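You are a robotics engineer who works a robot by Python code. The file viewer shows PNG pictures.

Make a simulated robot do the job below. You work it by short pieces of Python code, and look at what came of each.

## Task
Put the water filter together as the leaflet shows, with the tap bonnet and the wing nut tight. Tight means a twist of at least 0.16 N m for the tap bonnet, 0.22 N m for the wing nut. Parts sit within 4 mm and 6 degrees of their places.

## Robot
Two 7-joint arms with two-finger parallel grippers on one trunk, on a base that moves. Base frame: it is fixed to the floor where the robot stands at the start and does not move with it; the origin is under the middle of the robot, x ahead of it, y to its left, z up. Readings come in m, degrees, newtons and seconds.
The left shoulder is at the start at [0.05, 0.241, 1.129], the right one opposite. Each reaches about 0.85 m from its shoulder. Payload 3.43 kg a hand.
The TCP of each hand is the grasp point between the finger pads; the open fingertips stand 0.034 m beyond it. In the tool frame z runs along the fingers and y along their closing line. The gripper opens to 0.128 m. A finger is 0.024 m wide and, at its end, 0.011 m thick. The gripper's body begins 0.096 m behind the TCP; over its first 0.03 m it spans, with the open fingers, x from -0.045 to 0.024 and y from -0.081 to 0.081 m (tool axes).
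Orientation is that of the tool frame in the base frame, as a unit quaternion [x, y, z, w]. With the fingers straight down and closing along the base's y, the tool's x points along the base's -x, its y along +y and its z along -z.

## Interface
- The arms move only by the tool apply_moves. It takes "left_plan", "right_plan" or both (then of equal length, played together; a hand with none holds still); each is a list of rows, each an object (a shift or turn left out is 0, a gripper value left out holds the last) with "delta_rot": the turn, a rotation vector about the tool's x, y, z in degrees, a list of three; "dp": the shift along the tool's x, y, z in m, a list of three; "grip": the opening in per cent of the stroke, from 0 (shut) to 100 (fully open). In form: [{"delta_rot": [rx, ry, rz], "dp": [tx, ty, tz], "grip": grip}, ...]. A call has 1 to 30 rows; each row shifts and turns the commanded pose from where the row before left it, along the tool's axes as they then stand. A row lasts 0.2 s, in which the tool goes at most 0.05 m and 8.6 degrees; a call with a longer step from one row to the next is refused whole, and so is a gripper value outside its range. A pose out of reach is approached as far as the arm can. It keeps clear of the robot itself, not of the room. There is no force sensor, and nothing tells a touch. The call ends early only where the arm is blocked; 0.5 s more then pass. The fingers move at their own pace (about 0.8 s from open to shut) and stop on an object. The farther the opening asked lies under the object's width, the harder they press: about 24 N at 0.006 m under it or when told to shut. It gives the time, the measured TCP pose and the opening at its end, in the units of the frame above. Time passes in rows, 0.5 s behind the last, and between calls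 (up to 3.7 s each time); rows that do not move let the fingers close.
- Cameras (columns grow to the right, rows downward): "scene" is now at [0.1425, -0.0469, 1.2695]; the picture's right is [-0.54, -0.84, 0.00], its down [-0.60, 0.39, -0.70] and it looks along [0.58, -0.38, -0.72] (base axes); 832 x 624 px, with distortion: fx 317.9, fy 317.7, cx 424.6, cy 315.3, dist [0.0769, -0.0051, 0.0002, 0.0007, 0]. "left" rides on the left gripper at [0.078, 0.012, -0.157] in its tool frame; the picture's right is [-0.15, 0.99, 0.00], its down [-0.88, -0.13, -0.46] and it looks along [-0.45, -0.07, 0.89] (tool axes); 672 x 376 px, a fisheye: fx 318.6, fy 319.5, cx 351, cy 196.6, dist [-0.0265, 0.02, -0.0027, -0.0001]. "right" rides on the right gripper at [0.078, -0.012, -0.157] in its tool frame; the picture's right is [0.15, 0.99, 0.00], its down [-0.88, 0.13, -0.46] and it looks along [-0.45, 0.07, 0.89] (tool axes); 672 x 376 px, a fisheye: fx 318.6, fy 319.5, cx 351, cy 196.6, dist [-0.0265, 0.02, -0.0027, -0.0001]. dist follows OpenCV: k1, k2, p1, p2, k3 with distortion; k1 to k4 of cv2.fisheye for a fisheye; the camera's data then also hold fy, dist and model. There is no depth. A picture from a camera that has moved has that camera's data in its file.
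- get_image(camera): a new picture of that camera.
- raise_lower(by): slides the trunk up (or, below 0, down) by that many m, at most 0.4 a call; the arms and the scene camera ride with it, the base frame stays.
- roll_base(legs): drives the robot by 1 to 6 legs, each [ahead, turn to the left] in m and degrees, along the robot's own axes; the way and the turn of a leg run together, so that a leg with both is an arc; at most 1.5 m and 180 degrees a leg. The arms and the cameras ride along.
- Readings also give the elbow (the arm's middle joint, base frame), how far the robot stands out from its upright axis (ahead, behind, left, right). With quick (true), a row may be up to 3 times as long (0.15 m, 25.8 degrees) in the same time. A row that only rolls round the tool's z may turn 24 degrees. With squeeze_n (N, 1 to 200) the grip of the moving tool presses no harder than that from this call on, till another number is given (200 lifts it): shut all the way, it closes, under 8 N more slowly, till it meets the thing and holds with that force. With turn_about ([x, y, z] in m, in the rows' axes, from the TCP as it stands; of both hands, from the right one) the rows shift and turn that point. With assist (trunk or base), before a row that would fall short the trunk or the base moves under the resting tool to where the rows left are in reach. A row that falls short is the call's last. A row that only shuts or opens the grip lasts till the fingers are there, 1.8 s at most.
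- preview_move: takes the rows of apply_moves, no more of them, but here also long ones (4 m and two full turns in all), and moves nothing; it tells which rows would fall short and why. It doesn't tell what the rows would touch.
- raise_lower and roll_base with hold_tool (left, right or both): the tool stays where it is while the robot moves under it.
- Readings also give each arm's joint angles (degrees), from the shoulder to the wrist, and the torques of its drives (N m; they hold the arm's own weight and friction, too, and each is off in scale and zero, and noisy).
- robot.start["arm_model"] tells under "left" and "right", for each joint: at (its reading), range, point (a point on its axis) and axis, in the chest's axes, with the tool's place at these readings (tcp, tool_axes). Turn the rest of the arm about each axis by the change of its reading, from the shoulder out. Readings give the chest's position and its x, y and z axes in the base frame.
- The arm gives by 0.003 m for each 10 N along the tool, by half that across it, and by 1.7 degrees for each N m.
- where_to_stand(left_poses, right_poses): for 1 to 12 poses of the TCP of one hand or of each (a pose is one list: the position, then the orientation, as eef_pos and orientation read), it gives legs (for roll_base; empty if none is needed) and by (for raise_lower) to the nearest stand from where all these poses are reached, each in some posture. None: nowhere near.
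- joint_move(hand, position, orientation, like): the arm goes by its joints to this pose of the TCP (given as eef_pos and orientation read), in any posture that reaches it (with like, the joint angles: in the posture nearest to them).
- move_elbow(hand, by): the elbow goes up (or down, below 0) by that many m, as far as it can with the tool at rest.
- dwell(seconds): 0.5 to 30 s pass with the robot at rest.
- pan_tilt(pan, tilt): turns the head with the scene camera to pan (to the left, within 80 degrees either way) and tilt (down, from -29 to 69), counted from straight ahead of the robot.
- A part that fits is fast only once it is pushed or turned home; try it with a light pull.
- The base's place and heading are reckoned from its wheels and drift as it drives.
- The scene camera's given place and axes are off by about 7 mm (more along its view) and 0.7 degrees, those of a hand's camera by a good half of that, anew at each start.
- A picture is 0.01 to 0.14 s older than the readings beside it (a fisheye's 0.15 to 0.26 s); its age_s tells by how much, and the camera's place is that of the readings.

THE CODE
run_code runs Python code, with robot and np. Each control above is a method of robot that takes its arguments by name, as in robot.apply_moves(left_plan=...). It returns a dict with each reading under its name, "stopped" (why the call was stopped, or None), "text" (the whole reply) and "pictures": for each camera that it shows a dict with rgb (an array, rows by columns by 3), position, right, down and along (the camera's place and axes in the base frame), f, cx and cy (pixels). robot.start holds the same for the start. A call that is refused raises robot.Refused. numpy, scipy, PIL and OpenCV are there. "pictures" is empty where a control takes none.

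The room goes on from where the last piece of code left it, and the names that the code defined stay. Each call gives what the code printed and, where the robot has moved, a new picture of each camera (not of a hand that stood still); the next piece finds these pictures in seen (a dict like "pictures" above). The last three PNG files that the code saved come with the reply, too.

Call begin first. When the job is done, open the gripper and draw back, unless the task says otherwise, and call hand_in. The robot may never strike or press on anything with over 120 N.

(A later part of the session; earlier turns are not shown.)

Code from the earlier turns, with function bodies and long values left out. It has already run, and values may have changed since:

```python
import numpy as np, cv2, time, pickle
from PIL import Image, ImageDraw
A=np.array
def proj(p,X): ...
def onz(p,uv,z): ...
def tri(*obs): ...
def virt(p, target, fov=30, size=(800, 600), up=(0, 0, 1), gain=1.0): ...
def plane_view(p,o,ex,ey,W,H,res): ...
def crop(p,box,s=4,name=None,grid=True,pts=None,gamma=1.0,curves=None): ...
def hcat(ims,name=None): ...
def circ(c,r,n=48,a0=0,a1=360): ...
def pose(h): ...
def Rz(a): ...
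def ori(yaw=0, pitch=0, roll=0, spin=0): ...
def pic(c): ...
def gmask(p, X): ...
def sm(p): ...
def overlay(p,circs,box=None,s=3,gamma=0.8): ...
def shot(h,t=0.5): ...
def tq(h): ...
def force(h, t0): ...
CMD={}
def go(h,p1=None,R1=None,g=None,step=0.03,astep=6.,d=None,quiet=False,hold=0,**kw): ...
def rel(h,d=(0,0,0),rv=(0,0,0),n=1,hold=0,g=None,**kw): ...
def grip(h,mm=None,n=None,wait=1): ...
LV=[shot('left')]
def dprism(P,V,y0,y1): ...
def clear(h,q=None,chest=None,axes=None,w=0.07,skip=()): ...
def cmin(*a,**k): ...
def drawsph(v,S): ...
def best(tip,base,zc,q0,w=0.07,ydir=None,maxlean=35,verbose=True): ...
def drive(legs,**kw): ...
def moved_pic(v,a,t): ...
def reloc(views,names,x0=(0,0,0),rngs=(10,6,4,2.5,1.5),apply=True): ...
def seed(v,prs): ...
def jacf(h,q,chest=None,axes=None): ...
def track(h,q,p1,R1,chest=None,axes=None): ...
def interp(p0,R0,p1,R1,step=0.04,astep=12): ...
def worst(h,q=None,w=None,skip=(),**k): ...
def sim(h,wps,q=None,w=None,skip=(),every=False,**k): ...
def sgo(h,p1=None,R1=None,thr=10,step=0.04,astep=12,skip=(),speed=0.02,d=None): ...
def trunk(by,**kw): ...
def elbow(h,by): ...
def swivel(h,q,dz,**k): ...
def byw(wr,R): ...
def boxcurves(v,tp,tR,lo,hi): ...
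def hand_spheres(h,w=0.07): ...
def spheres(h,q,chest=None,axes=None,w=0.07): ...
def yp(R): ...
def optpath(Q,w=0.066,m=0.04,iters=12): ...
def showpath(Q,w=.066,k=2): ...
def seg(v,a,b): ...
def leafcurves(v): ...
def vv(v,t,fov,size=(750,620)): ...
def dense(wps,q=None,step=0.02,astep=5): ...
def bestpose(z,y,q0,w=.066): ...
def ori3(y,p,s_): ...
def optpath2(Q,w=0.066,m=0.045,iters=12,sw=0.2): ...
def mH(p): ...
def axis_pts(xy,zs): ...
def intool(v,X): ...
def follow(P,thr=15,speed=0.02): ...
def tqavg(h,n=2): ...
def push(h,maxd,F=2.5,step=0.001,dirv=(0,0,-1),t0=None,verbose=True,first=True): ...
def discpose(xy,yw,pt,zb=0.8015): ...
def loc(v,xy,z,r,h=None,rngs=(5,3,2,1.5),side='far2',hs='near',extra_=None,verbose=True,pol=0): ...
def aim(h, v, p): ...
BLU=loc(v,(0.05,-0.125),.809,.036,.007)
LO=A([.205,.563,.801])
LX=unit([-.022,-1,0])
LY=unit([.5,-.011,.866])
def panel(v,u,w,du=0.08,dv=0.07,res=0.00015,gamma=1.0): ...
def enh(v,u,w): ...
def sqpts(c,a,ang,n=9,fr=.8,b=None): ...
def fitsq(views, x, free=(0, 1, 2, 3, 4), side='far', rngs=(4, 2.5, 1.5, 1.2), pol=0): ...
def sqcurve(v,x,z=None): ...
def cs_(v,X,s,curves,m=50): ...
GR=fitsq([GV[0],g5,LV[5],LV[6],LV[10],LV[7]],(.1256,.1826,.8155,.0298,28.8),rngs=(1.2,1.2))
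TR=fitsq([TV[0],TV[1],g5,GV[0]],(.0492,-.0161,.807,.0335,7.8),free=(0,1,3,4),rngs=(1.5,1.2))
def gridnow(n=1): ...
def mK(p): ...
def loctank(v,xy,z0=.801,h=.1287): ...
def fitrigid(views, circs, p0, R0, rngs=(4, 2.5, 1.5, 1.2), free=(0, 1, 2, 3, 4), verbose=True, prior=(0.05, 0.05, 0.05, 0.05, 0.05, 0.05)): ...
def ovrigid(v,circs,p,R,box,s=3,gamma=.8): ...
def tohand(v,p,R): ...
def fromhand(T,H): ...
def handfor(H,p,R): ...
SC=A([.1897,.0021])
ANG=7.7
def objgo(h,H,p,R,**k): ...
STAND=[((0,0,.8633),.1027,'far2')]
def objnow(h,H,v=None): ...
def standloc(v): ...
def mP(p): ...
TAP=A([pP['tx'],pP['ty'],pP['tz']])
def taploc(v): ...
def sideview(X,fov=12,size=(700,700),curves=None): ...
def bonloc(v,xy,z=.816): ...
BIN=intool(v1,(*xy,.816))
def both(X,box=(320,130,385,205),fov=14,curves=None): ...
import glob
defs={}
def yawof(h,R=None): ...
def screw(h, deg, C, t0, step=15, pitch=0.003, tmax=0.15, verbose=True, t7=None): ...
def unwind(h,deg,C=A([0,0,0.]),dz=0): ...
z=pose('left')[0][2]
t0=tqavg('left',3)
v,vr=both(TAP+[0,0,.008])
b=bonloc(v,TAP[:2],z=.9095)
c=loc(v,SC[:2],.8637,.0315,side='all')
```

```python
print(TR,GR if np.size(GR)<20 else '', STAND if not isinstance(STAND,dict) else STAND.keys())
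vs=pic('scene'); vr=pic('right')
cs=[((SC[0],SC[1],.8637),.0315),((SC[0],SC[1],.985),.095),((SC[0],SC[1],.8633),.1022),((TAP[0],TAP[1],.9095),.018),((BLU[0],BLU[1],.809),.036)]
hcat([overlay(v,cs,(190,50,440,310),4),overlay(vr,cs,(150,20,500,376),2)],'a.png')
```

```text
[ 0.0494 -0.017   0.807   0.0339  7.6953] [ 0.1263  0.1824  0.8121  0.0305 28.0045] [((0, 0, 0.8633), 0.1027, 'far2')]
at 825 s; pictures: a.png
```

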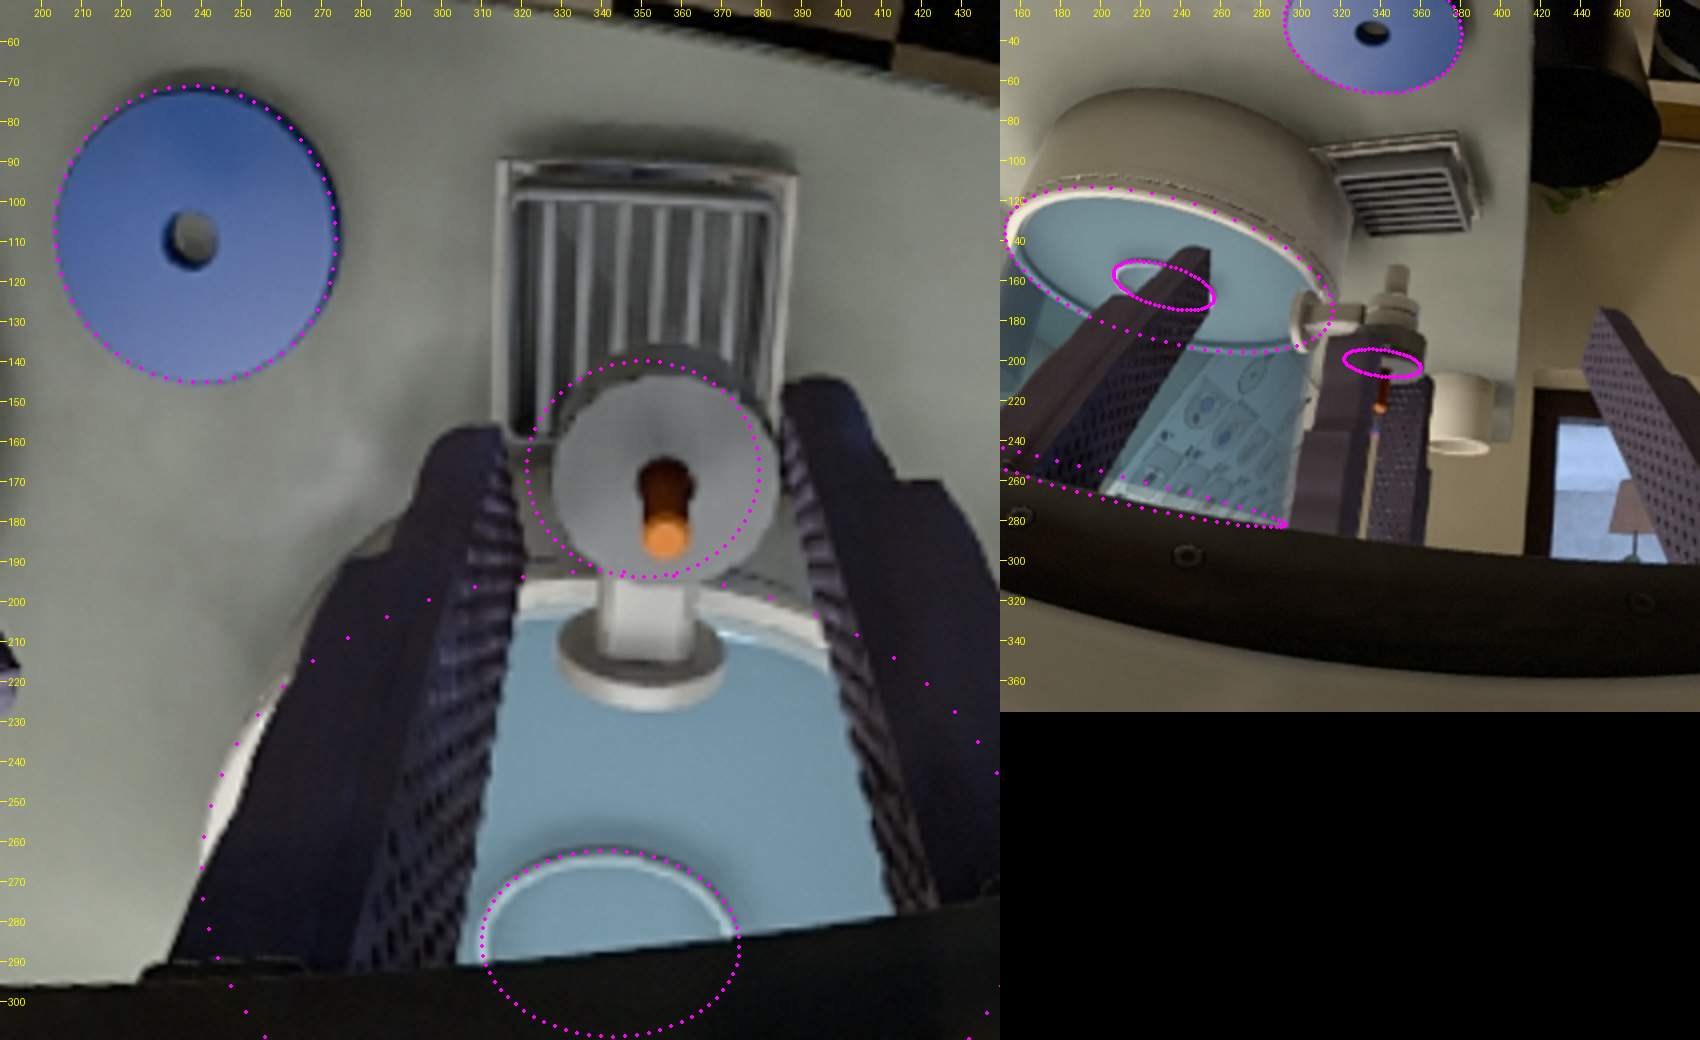

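```python
b=onz(v,(355.9,170.6),.9095); print(b,intool(v,b)*1000)
p=A([b[0],b[1],0.9375]); 
go('left',aim('left',v,p),ori(14),step=.002,hold=1,free=False)
v=shot('left'); t0=tqavg('left',3)
grip('left',0,n=22); print(force('left',t0))
# swing the tank back about the stand's centre
a=np.degrees(np.arctan2(*(SC[:2]-b[:2])[::-1])); print('tank angle now',a)
da=ANG-a
p,R=CMD['left']; c=A([SC[0],SC[1],p[2]])
go('left',c+Rz(da)@(p-c),Rz(da)@R,step=.001,hold=1,free=False)
print(force('left',t0),tq('left')-t0)
v,vr=both(TAP+[0,0,.008])
```

```text
[ 0.0499 -0.013   0.9095] [-0.9296  2.6169 29.924 ]
left at [ 0.05   -0.0133  0.9363] err [ 2.  -0.  -4.6] [-0.3  0.1 -0.1] w 0.0423 q [ 77  12 -86 108  79 -95 109]
left width 0.0352
[-0.2349  0.2671  0.5457]
tank angle now 6.158872918956995
left at [ 0.0504 -0.0175  0.9378] err [ 1.9 -0.5 -3.1] [-0.2  0.2 -0.3] w 0.0352 q [ 78  11 -86 108  79 -94 111]
[ 0.3217 -0.7605  2.3874] [ 0.7067 -0.3733  1.02   -0.3267 -0.0167  0.17   -0.0833]
at 831 s; pictures: scene, left, a.png
```

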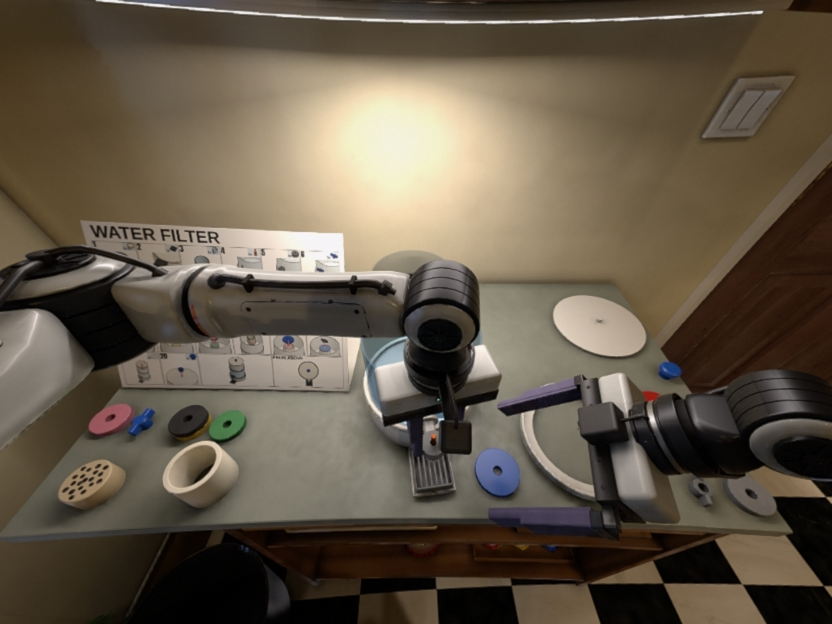

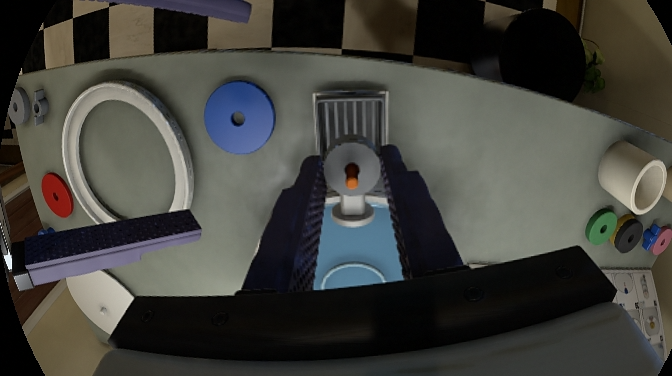

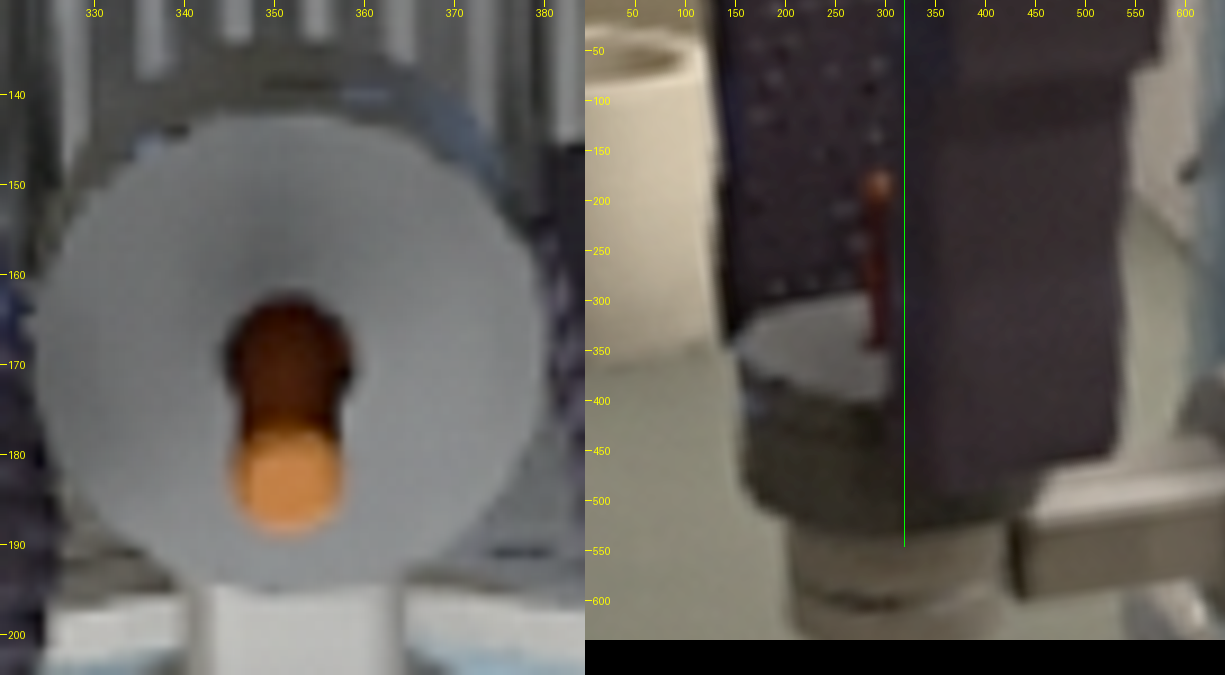

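```python
b=onz(v,(351.7,169.2),.9095); C=intool(v,b); print(b,C*1000)
vb0=v
screw('left',16,C,t0,step=2,pitch=0.0,tmax=0.36)
v,vr=both(TAP+[0,0,.008])
```

```text
[ 0.0483 -0.0174  0.9095] [ 1.059   0.2759 28.2793]
   2 J7  110 z 940.9/938.1 t7 -0.24 lag 0.3 F [ 0.8 -1.2  1. ] w 0.0352
   4 J7  108 z 940.9/938.4 t7 -0.23 lag 0.2 F [ 1.5 -1.9  2.7] w 0.0352
   6 J7  106 z 940.9/938.1 t7 -0.20 lag 0.0 F [ 0.3 -0.8  1. ] w 0.0347
   8 J7  104 z 940.9/938.1 t7 -0.16 lag 0.1 F [ 1.9 -0.6  1.1] w 0.0352
  10 J7  102 z 940.9/938.1 t7 -0.11 lag 0.1 F [ 0.6 -1.3  0.7] w 0.0346
  12 J7   99 z 940.9/938.1 t7 -0.11 lag -0.0 F [ 0.6 -0.3  0.6] w 0.0342
  14 J7   97 z 940.9/938.1 t7 -0.14 lag -0.0 F [0.3 0.1 0.7] w 0.0341
  16 J7   96 z 940.9/938.1 t7 -0.28 lag 0.4 F [ 0.1 -0.6 -0.3] w 0.0340
at 835 s; pictures: scene, left, a.png
```

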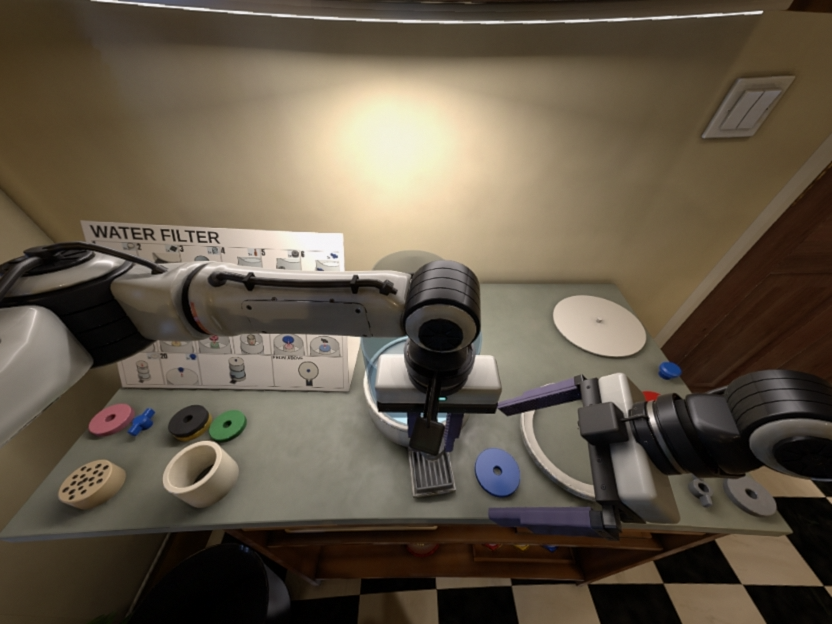

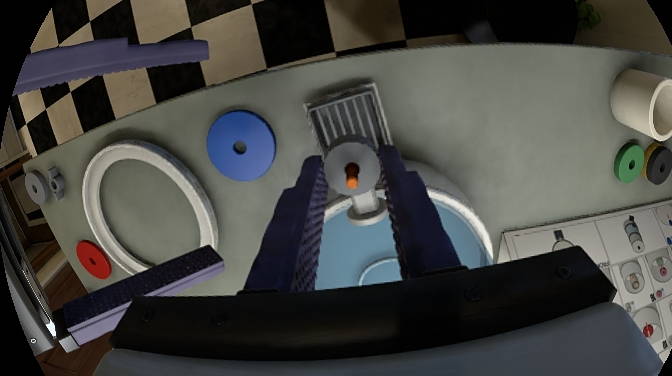

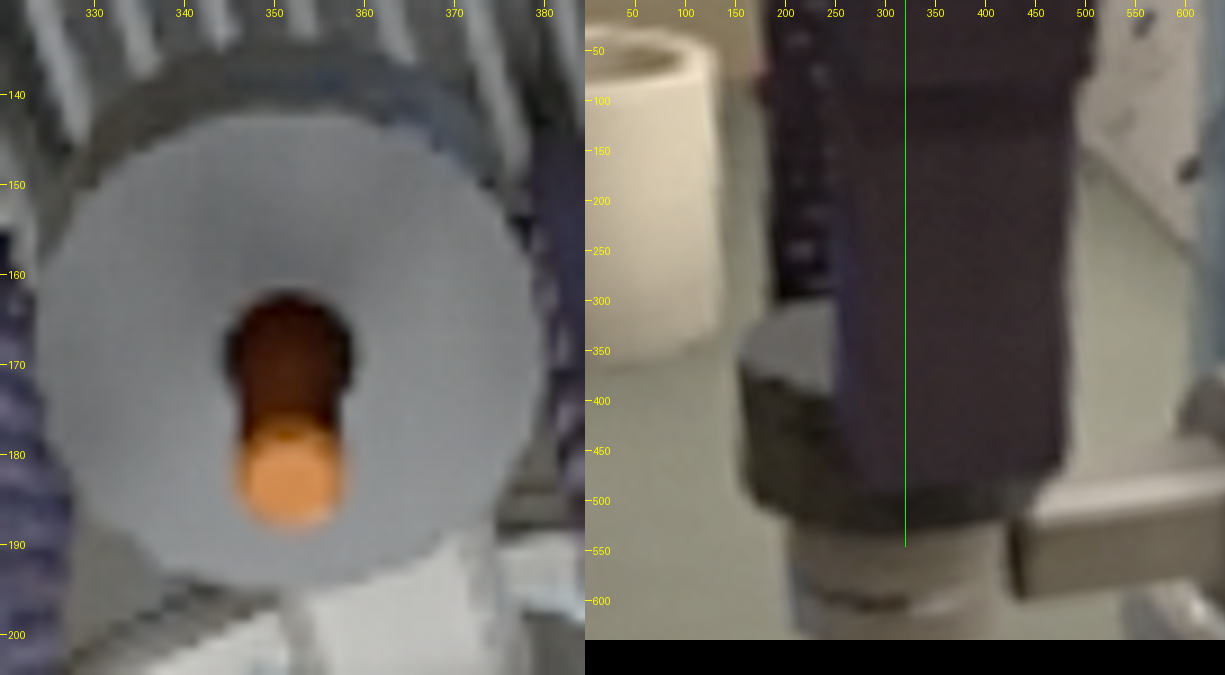

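```python
grip('left',0,n=200); print(tq('left')-t0)
screw('left',8,C,t0,step=1,pitch=0.0,tmax=0.42)
print(tq('left')-t0)
v,vr=both(TAP+[0,0,.008]); print(tq('left')-t0)
```

```text
left width 0.0338
[ 0.0467  0.0067  0.34    0.1033  0.0733  0.33   -0.1933]
   1 J7   95 z 940.9/938.1 t7 -0.40 lag 0.4 F [ 0.5 -2.4  0.3] w 0.0340
   2 J7   94 z 940.9/937.4 t7 -0.43 lag 0.6 F [ 0.1 -2.4  2.2] w 0.0340
STOP None
[ 0.7667 -0.6533  1.23   -0.2267  0.0033  0.58   -0.4333]
[ 1.4967 -1.3433  1.38    0.0533 -0.1667  0.51   -0.3633]
at 837 s; pictures: scene, a.png
```

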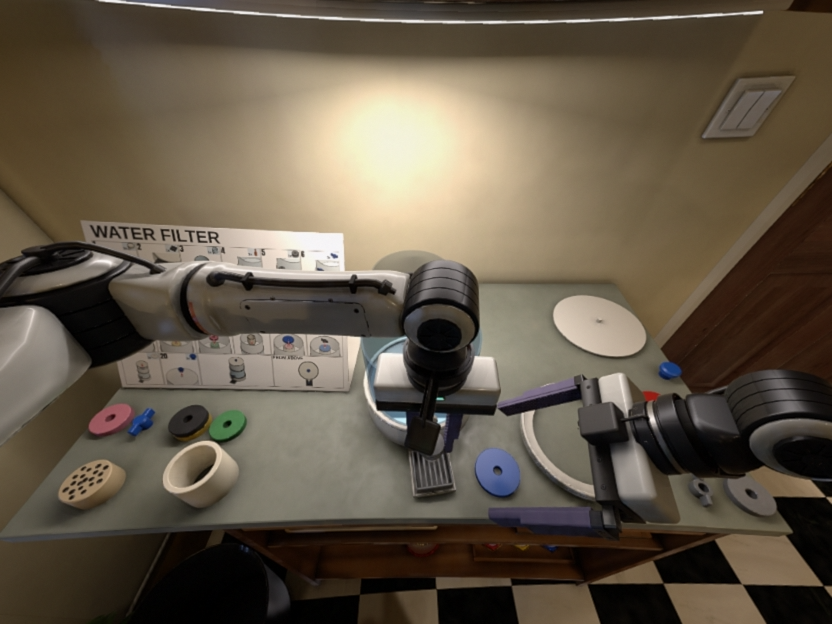

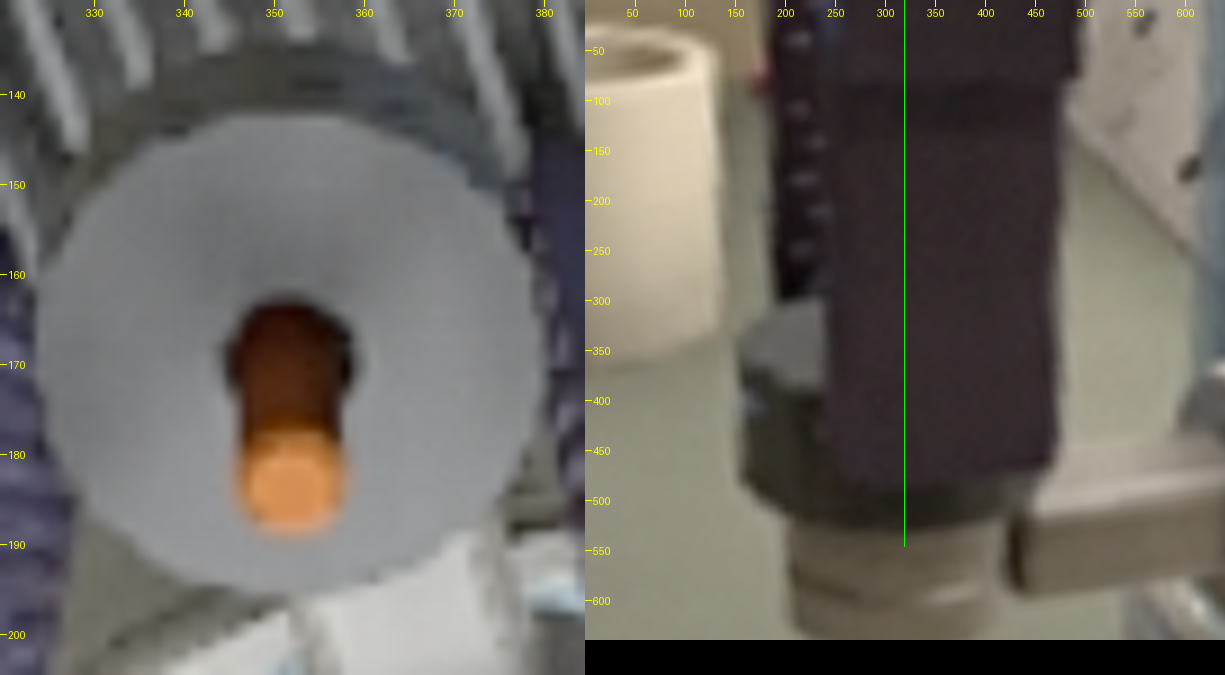

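```python
grip('left',43)
go('left',d=(0,0,.045),step=.01,hold=1)
v=shot('left'); vr,q=sideview(TAP+[0,0,.005],14,(640,640))
b=bonloc(v,TAP[:2],z=.9095)
hcat([overlay(v,[((SC[0],SC[1],.8637),.0315),((SC[0],SC[1],.8633),.1022),((TAP[0],TAP[1],.9095),.018),((TAP[0],TAP[1],.929),.0035),((BLU[0],BLU[1],.809),.036)],(190,50,440,310),3),crop(q,(0,0,640,640),1,gamma=.8,curves=[seg(q,TAP-[0,0,.02],TAP+[0,0,.05])])],'a.png')
```

```text
left width 0.0428
left at [ 0.0482 -0.0153  0.9843] err [-0.2  2.1 -1.6] [-0.   0.2 -0.2] w 0.0428 q [ 83  11 -82 109  86 -99  94]
loc [ 48.6 -14.3] shift [-0.2  2.4] n 40 res 0.39
at 840 s; pictures: scene, left, a.png
```

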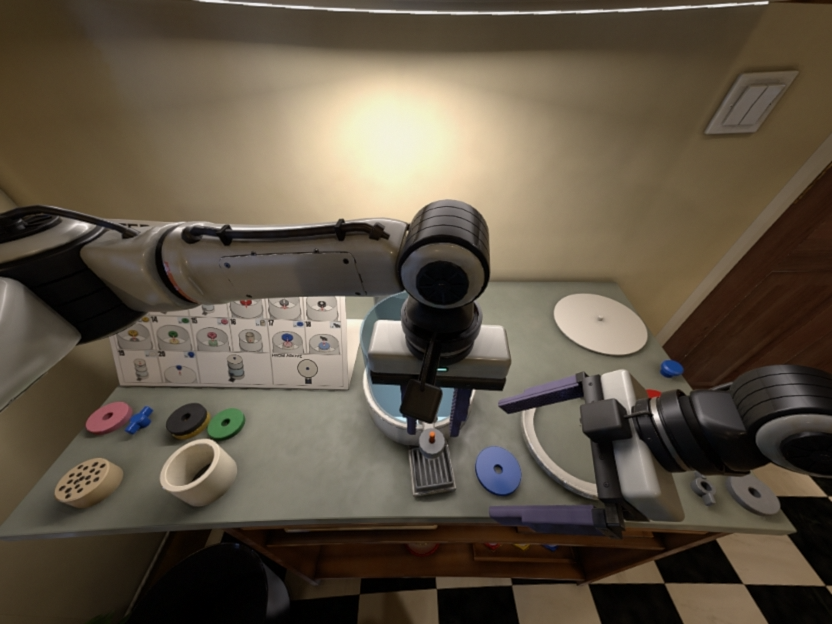

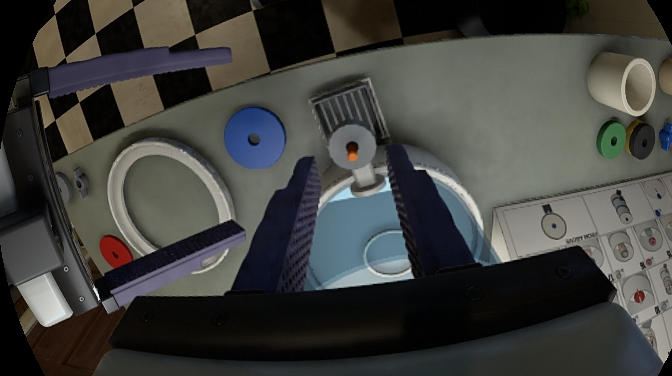

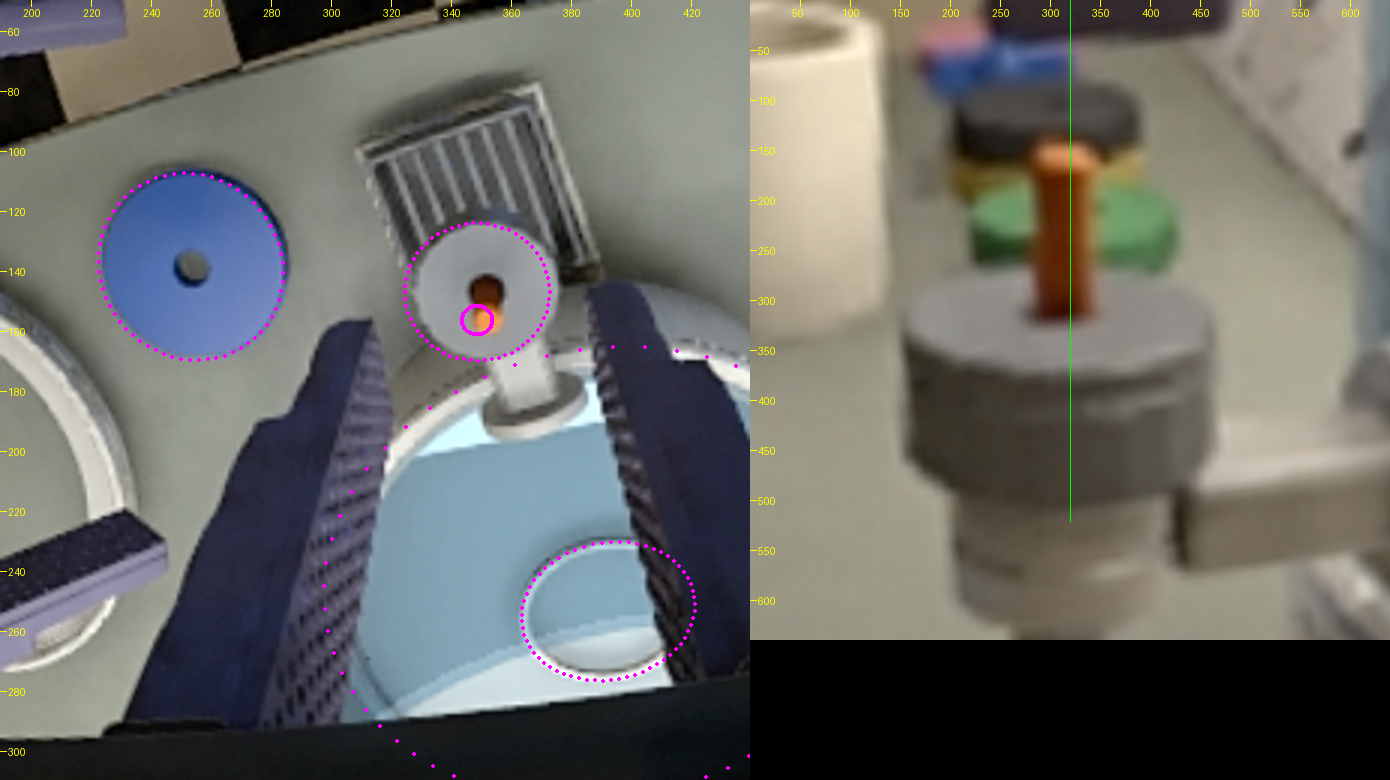

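```python
TAP=A([0.0483,-0.0152,0.9059])
sim('left',[((0.02,0.05,1.0),ori(0)),((0.04,0.25,0.98),ori(0)),((0.12,0.485,0.92),ori(0))])
sgo('left',(0.02,0.05,1.0),ori(0))
sgo('left',(0.04,0.25,0.98),ori(0),speed=.03)
sgo('left',(0.12,0.485,0.92),ori(0),speed=.03)
grip('left',70)
v=shot('left'); h1=v
cs_(v,(0.135,0.485,.815),8,None,m=55).save('a.png')
```

```text
sim [0.02 0.05 1.  ] min (40, 'tank', 57) end (63, 'tank', 52) err 0 [  83.   23.  -79.  123.   90. -101.  100.] el [0.05 0.34 1.18]
sim [0.04 0.25 0.98] min (64, 'tank', 52) end (80, 'sleeve', 58) err 0 [ 78.  65. -75. 133.  89. -96.  67.] el [-0.1   0.52  1.18]
sim [0.12  0.485 0.92 ] min (49, 'sleeve', 53) end (107, 'leaf', 53) err 0 [ 71.  80. -78.  96.  86. -84.  16.] el [-0.17  0.55  1.19]
left at [0.0203 0.0503 0.9996] min (48, 'tank', 52) end (61, 'tank', 53) q [ 88  24 -82 123  92 -97 100] el [0.05 0.35 1.2 ]
left at [0.0404 0.2477 0.9807] min (64, 'tank', 52) end (81, 'sleeve', 58) q [ 82  65 -79 133  90 -95  67] el [-0.09  0.52  1.19]
left at [0.1181 0.4836 0.922 ] min (49, 'sleeve', 53) end (110, 'leaf', 53) q [ 74  81 -82  97  87 -83  16] el [-0.17  0.55  1.19]
left width 0.0699
at 854 s; pictures: scene, left, a.png
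```

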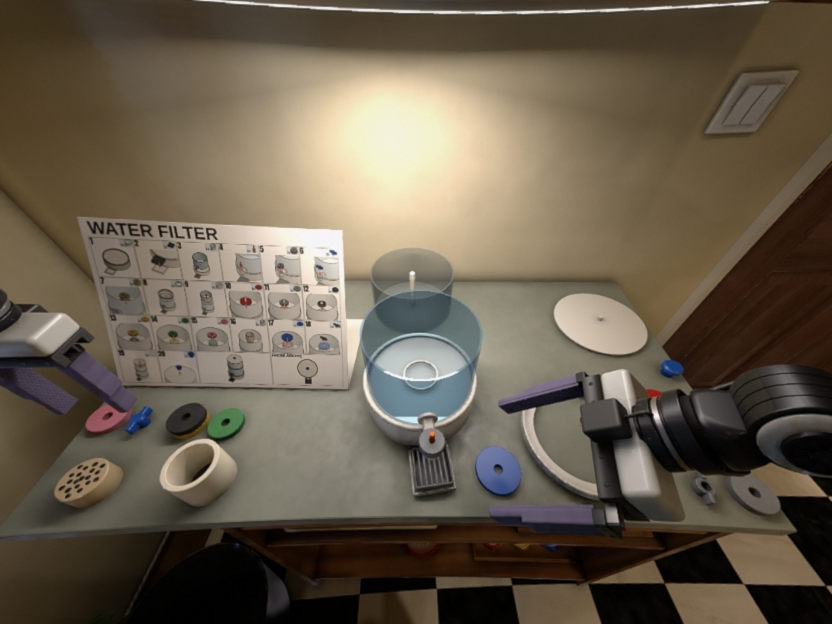

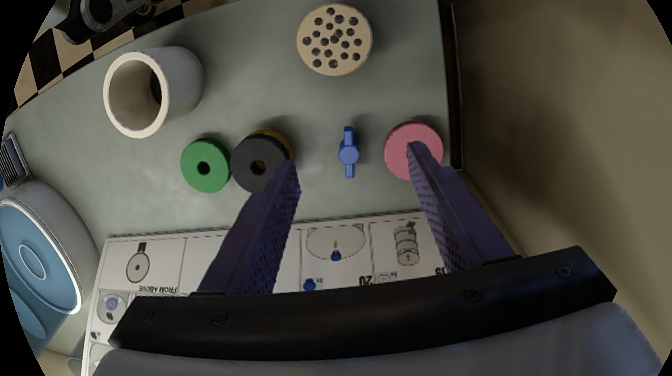

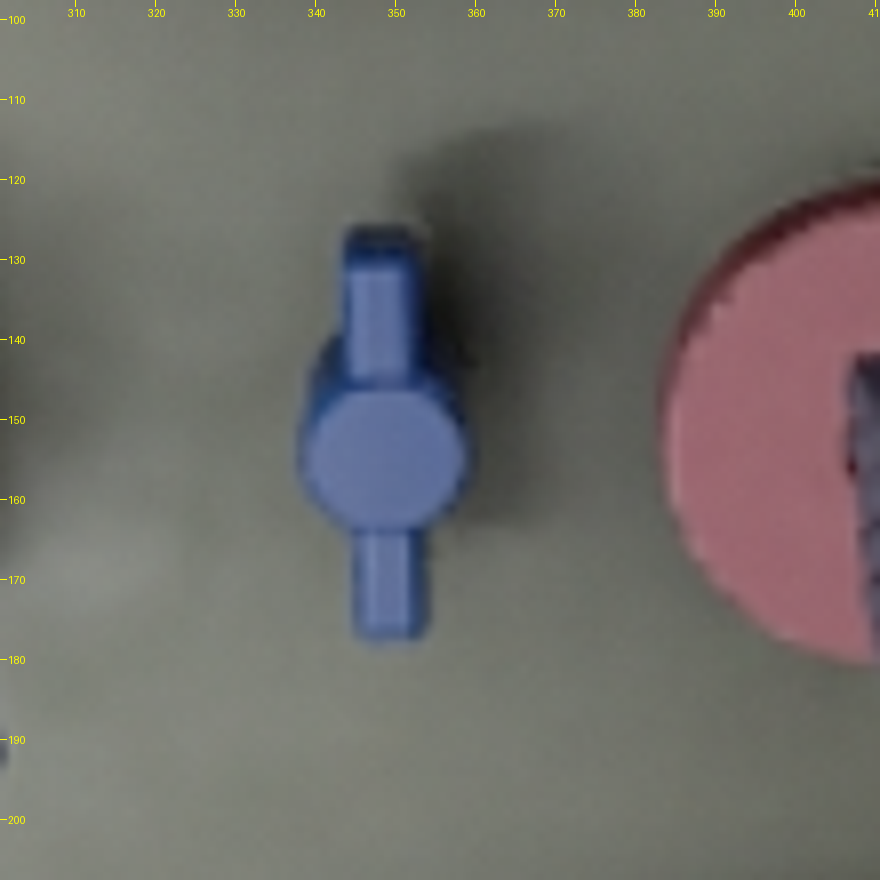

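```python
sim('left',[((0.12,0.45,0.90),ori(70,15))])
sgo('left',(0.12,0.45,0.90),ori(70,15))
v=shot('left'); h2=v
q=virt(v,(0.135,0.485,.812),16,(800,800)); crop(q,(0,0,800,800),1,'a.png',gamma=.7)
```

```text
sim [0.12 0.45 0.9 ] min (63, 'leaf', 53) end (63, 'leaf', 53) err 0 [ 71.  77. -84. 110.  67. -84. 106.] el [-0.16  0.54  1.18]
left at [0.1206 0.4493 0.899 ] min (62, 'leaf', 53) end (62, 'leaf', 53) q [ 73  77 -86 110  67 -84 106] el [-0.16  0.54  1.18]
at 861 s; pictures: scene, left, a.png
```

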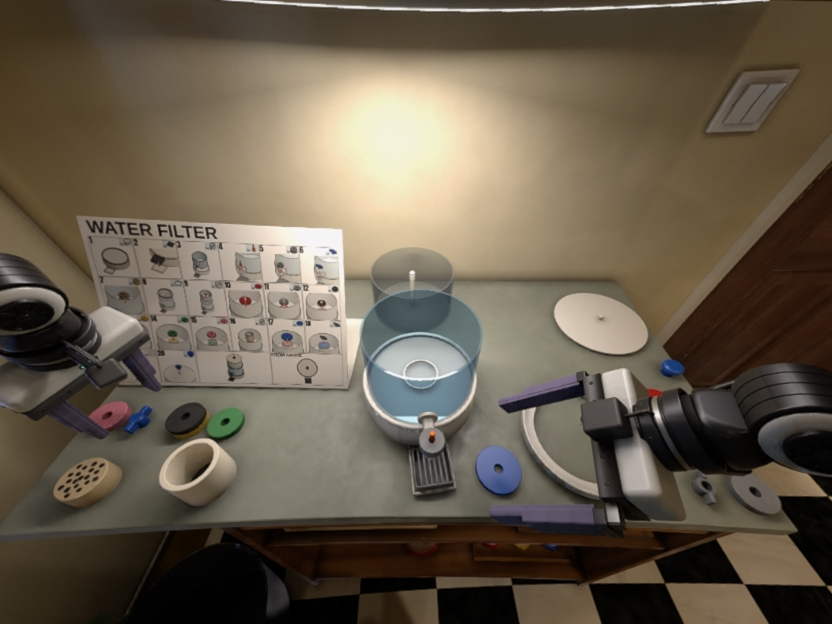

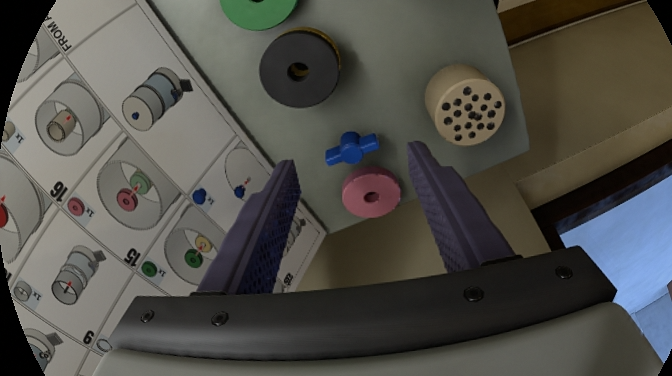

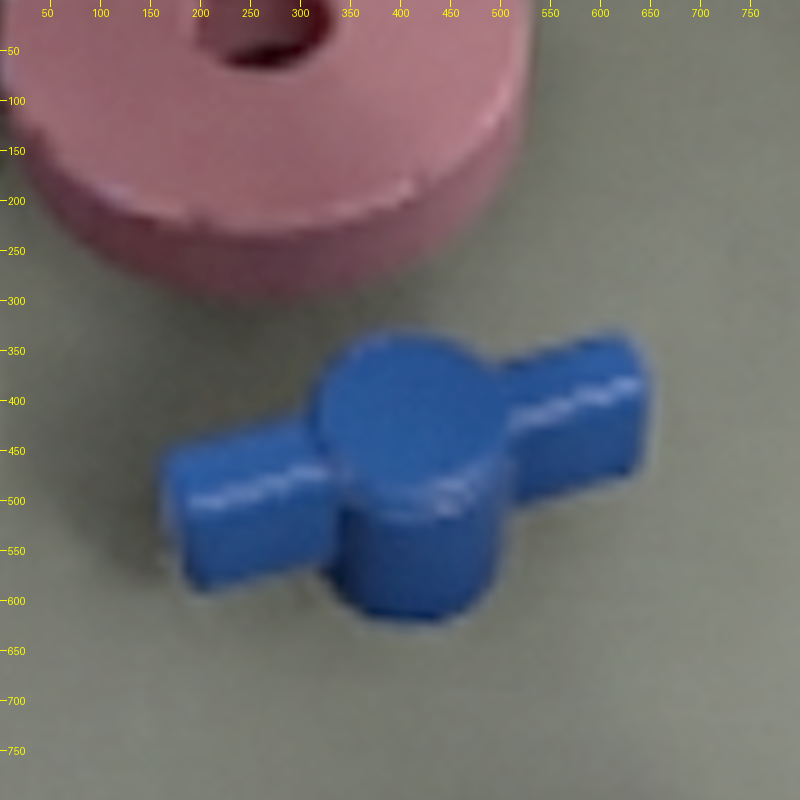

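```python
X,e=tri((h1,(348.7,154.6)),(q,(411,412))); print('hub top',X,e)
print('hub r',np.linalg.norm(onz(q,(311,412),X[2])-onz(q,(512,412),X[2]))/2, np.linalg.norm(onz(h1,(338,154.6),X[2])-onz(h1,(359.3,154.6),X[2]))/2)
Xa,e=tri((h1,(348,130)),(q,(632,355))); print(Xa,e)
Xb,e=tri((h1,(349.3,177.8)),(q,(170,478))); print(Xb,e, np.linalg.norm(Xa-Xb),np.degrees(np.arctan2(*(Xb-Xa)[1::-1])))
print('hub foot near',onz(q,(410,626),.801))
HND=X
print(type(LV), len(LV) if hasattr(LV,'__len__') else '')
import os; print(sorted(glob.glob('*.png')))
```

```text
hub top [0.1334 0.4785 0.8199] [0.3, 3.5]
hub r 0.008874907788630268 0.008986231667913925
[0.1332 0.4772 0.8183] [23.7, 227.5]
[0.1233 0.4726 0.8483] [24.7, 237.5] 0.031903718765739456 -155.02132069294626
hub foot near [0.1285 0.4686 0.801 ]
<class 'list'> 11
['a.png', 'b.png']
at 861 s; pictures: none, as the robot has not moved
```

```python
Xa,e=tri((h1,(348,130)),(q,(170,478))); print(Xa,e)
Xb,e=tri((h1,(349.3,177.8)),(q,(632,355))); print(Xb,e, np.linalg.norm(Xa-Xb),np.degrees(np.arctan2(*(Xb-Xa)[1::-1])))
print([ (type(x), x.get('cam') if isinstance(x,dict) else None, x['position'].round(2) if isinstance(x,dict) else None) for x in LV])
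print([k for k in defs if 'leaf' in k or 'plane' in k]); print(LO,LX,LY)
print(defs['plane_view'][1])
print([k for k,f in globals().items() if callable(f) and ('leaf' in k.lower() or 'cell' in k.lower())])
```

```text
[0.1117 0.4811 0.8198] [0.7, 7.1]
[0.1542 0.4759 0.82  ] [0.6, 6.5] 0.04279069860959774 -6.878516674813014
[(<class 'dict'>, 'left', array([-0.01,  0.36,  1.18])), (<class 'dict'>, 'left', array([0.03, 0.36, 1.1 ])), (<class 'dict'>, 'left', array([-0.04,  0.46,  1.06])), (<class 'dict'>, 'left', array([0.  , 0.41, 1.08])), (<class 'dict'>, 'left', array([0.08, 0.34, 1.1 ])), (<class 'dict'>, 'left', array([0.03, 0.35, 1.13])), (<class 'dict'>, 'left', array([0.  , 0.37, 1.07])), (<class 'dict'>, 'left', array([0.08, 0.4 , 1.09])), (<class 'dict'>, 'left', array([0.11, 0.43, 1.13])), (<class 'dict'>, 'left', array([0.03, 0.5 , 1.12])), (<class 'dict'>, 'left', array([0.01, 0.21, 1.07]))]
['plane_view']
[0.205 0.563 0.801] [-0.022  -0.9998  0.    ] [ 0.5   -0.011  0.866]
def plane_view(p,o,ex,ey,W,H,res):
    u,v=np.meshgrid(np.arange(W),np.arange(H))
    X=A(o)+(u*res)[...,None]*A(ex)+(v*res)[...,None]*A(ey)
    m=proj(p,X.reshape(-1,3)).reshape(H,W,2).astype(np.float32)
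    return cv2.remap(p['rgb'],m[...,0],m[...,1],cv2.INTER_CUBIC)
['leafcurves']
at 861 s; pictures: none, as the robot has not moved
```

```python
HND=A([0.1332,0.4785,0.820]); HANG=-6.9
def leafview(p,u0,u1,v0,v1,res=0.00025):
    return Image.fromarray(plane_view(p,LO+LX*u0+LY*v1,LX,-LY,int((u1-u0)/res),int((v1-v0)/res),res))
leafview(LV[5],0,0.43,0,0.31,.00028).save('a.png')
ims=[leafview(LV[i],0.33,0.43,0.19,0.28,.0002) for i in (4,10,1)]
hcat(ims,'b.png')
```

```text
at 861 s; pictures: a.png, b.png
```

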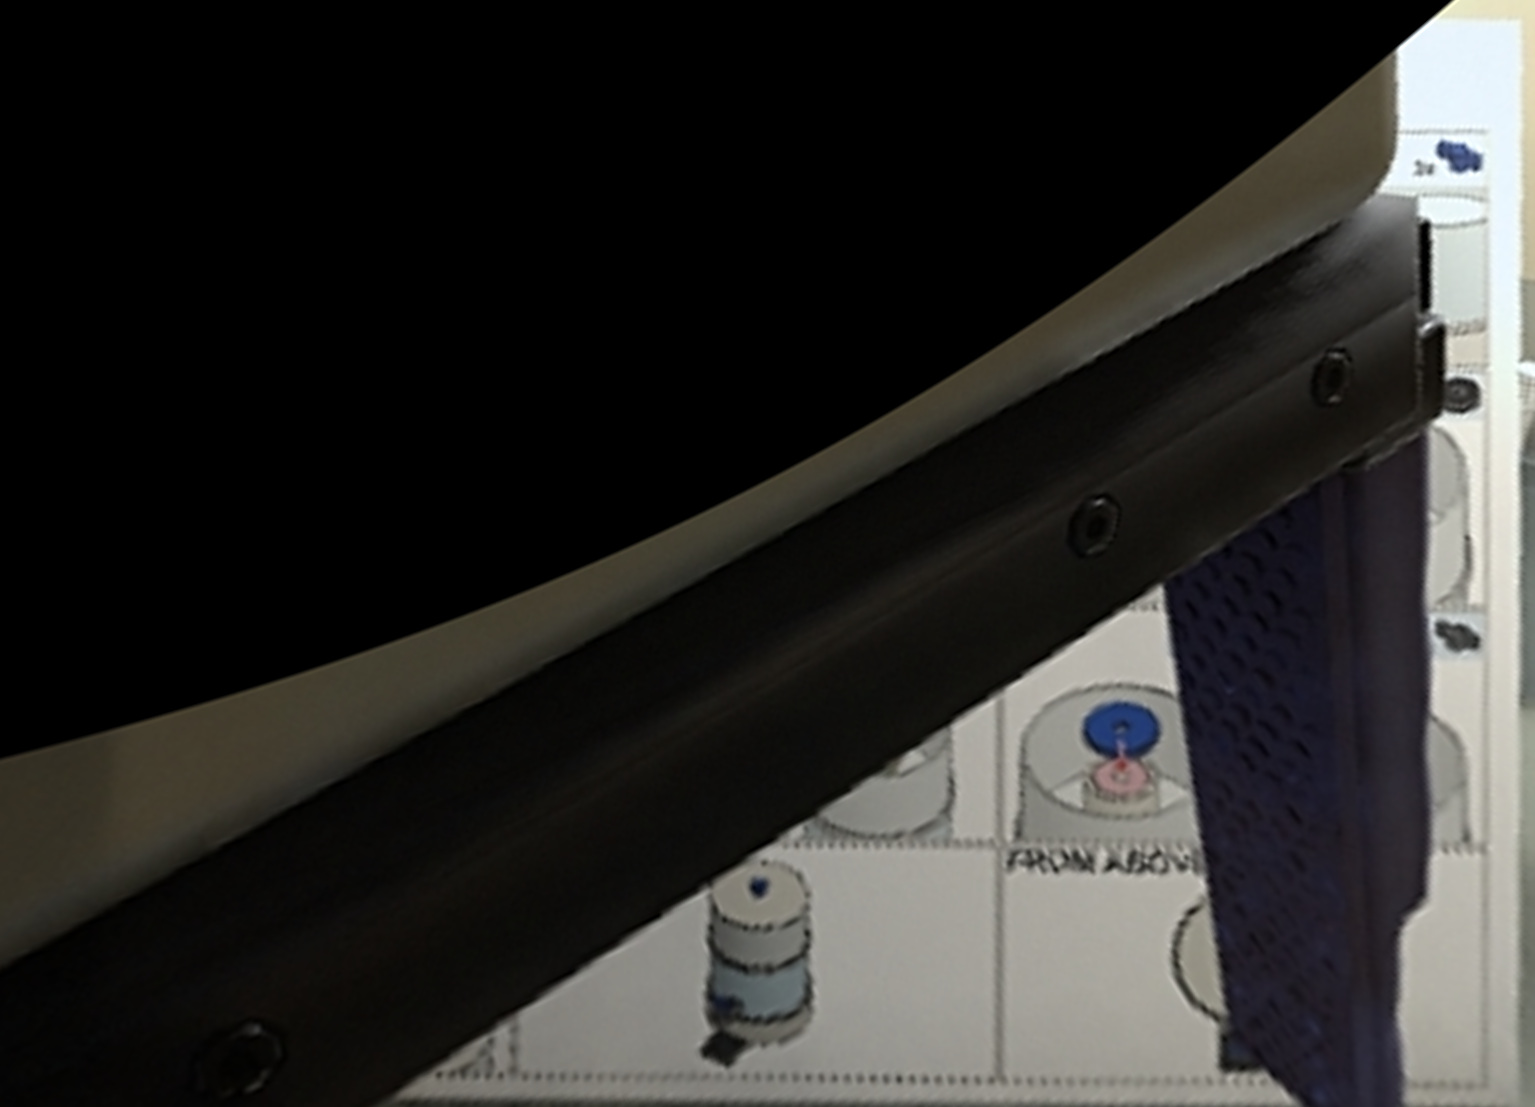

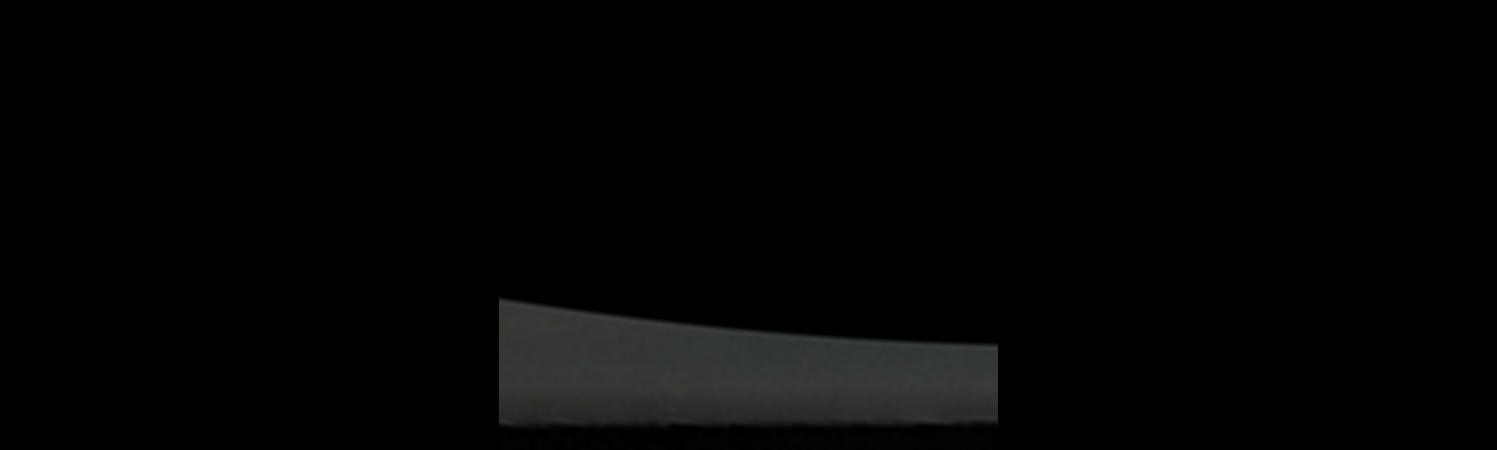

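```python
def allpics():
    out=[]; ids=set()
    def add(n,x,d=0):
        if isinstance(x,dict) and 'rgb' in x and 'position' in x:
            if id(x['rgb']) not in ids and x.get('cam') in('left','right'): ids.add(id(x['rgb'])); out.append((n,x))
        elif d<2 and isinstance(x,(list,tuple)):
            for i,y in enumerate(x[:60]): add('%s[%d]'%(n,i),y,d+1)
        elif d<2 and isinstance(x,dict):
            for i,y in list(x.items())[:60]: add('%s[%r]'%(n,i),y,d+1)
    for n,x in list(globals().items()): add(n,x)
    return out
AP=allpics(); print(len(AP))
def best(u0,u1,v0,v1,k=3):
    X=A([LO+LX*u+LY*w for u in np.linspace(u0,u1,4) for w in np.linspace(v0,v1,4)]); sc=[]
    for n,p in AP:
        try:
            uv=proj(p,X); ok=gmask(p,X)&(uv[:,0]>20)&(uv[:,0]<650)&(uv[:,1]>0)&(uv[:,1]<376)&((X-p['position'])@p['along']>0)
        except Exception as e: continue
        if ok.mean()>.9: sc.append((-cv2.contourArea(cv2.convexHull(uv.astype(np.float32))),n,p))
    sc.sort(key=lambda s:s[0]); print([(round(-a),n) for a,n,p in sc[:k]]); return [p for a,n,p in sc[:k]]
bx=(.345,.42,.205,.275); hcat([leafview(p,*bx,.00015) for p in best(*bx)],'a.png')
bx=(.30,.39,.005,.075); hcat([leafview(p,*bx,.00015) for p in best(*bx)],'b.png')
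```

```text
65
[(599, 'rp')]
[(10424, 'g5'), (6156, 'LV[10]'), (4556, 'va')]
at 861 s; pictures: a.png, b.png
```

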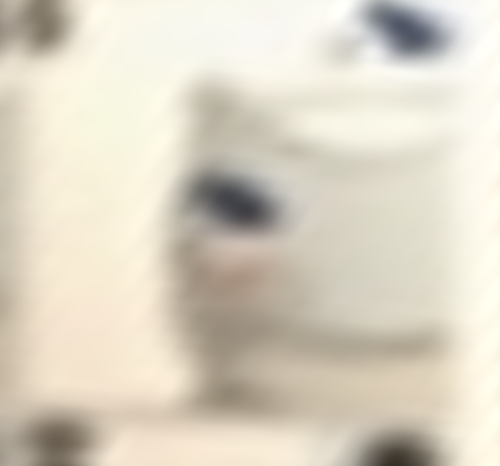

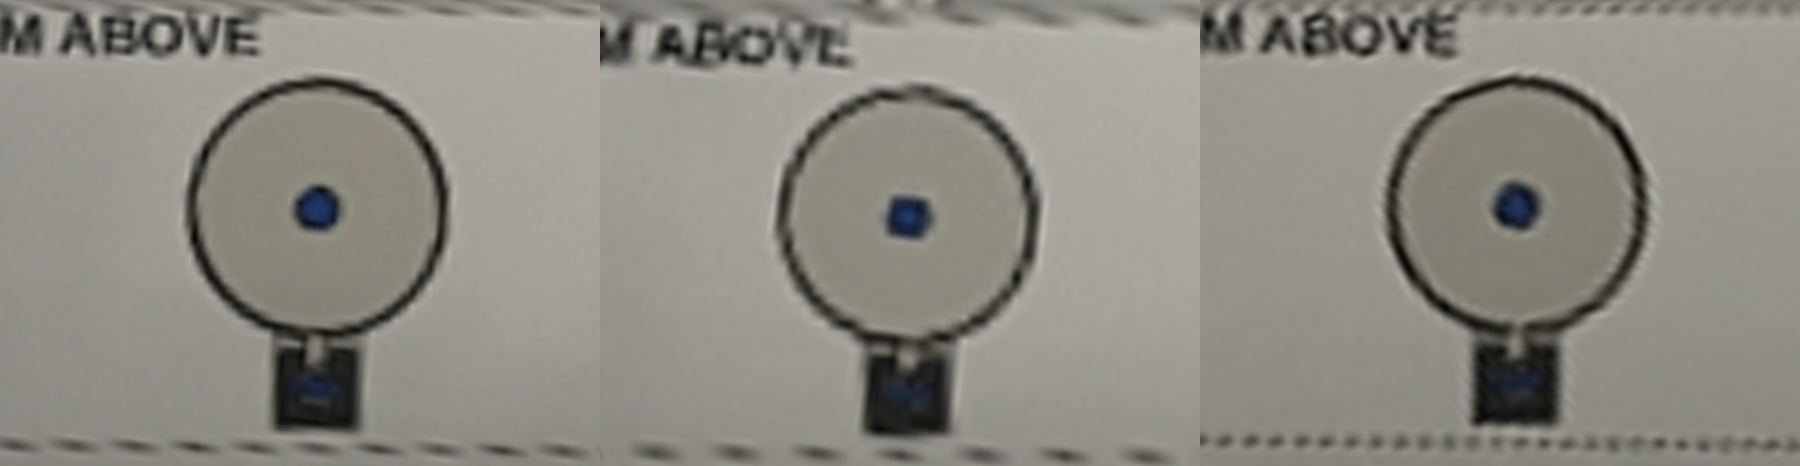

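```python
R=ori(90+HANG)
sim('left',[((HND[0],HND[1],0.875),R),((HND[0],HND[1],0.839),R)])
grip('left',58)
sgo('left',(HND[0],HND[1],0.872),R)
v=shot('left')
def handcurves(v,c,ang):
    u=Rz(ang)@[1,0,0]; w=Rz(ang)@[0,1,0]; c=A(c)
    return [proj(v,circ(c,.009)),proj(v,A([c+a*.0214*u+b*.004*w-[0,0,.0005] for a,b in((1,1),(1,-1),(-1,-1),(-1,1),(1,1))]))]
cs_(v,HND,9,handcurves(v,HND,HANG),m=50).save('a.png'); print(intool(v,HND)*1000)
```

```text
sim [0.133 0.478 0.875] min (40, 'leaf', 53) end (40, 'leaf', 53) err 0 [ 71.  76. -85.  92.  85. -77.  99.] el [-0.15  0.54  1.18]
sim [0.133 0.478 0.839] min (22, 'leaf', 53) end (22, 'leaf', 53) err 0 [ 68.  74. -86.  89.  84. -72.  99.] el [-0.15  0.54  1.17]
left width 0.0577
left at [0.133  0.4786 0.8733] min (44, 'leaf', 53) end (44, 'leaf', 53) q [ 70  76 -84  92  85 -77  99] el [-0.15  0.54  1.18]
[ 2.1447  1.3044 50.8462]
at 864 s; pictures: scene, left, a.png
```

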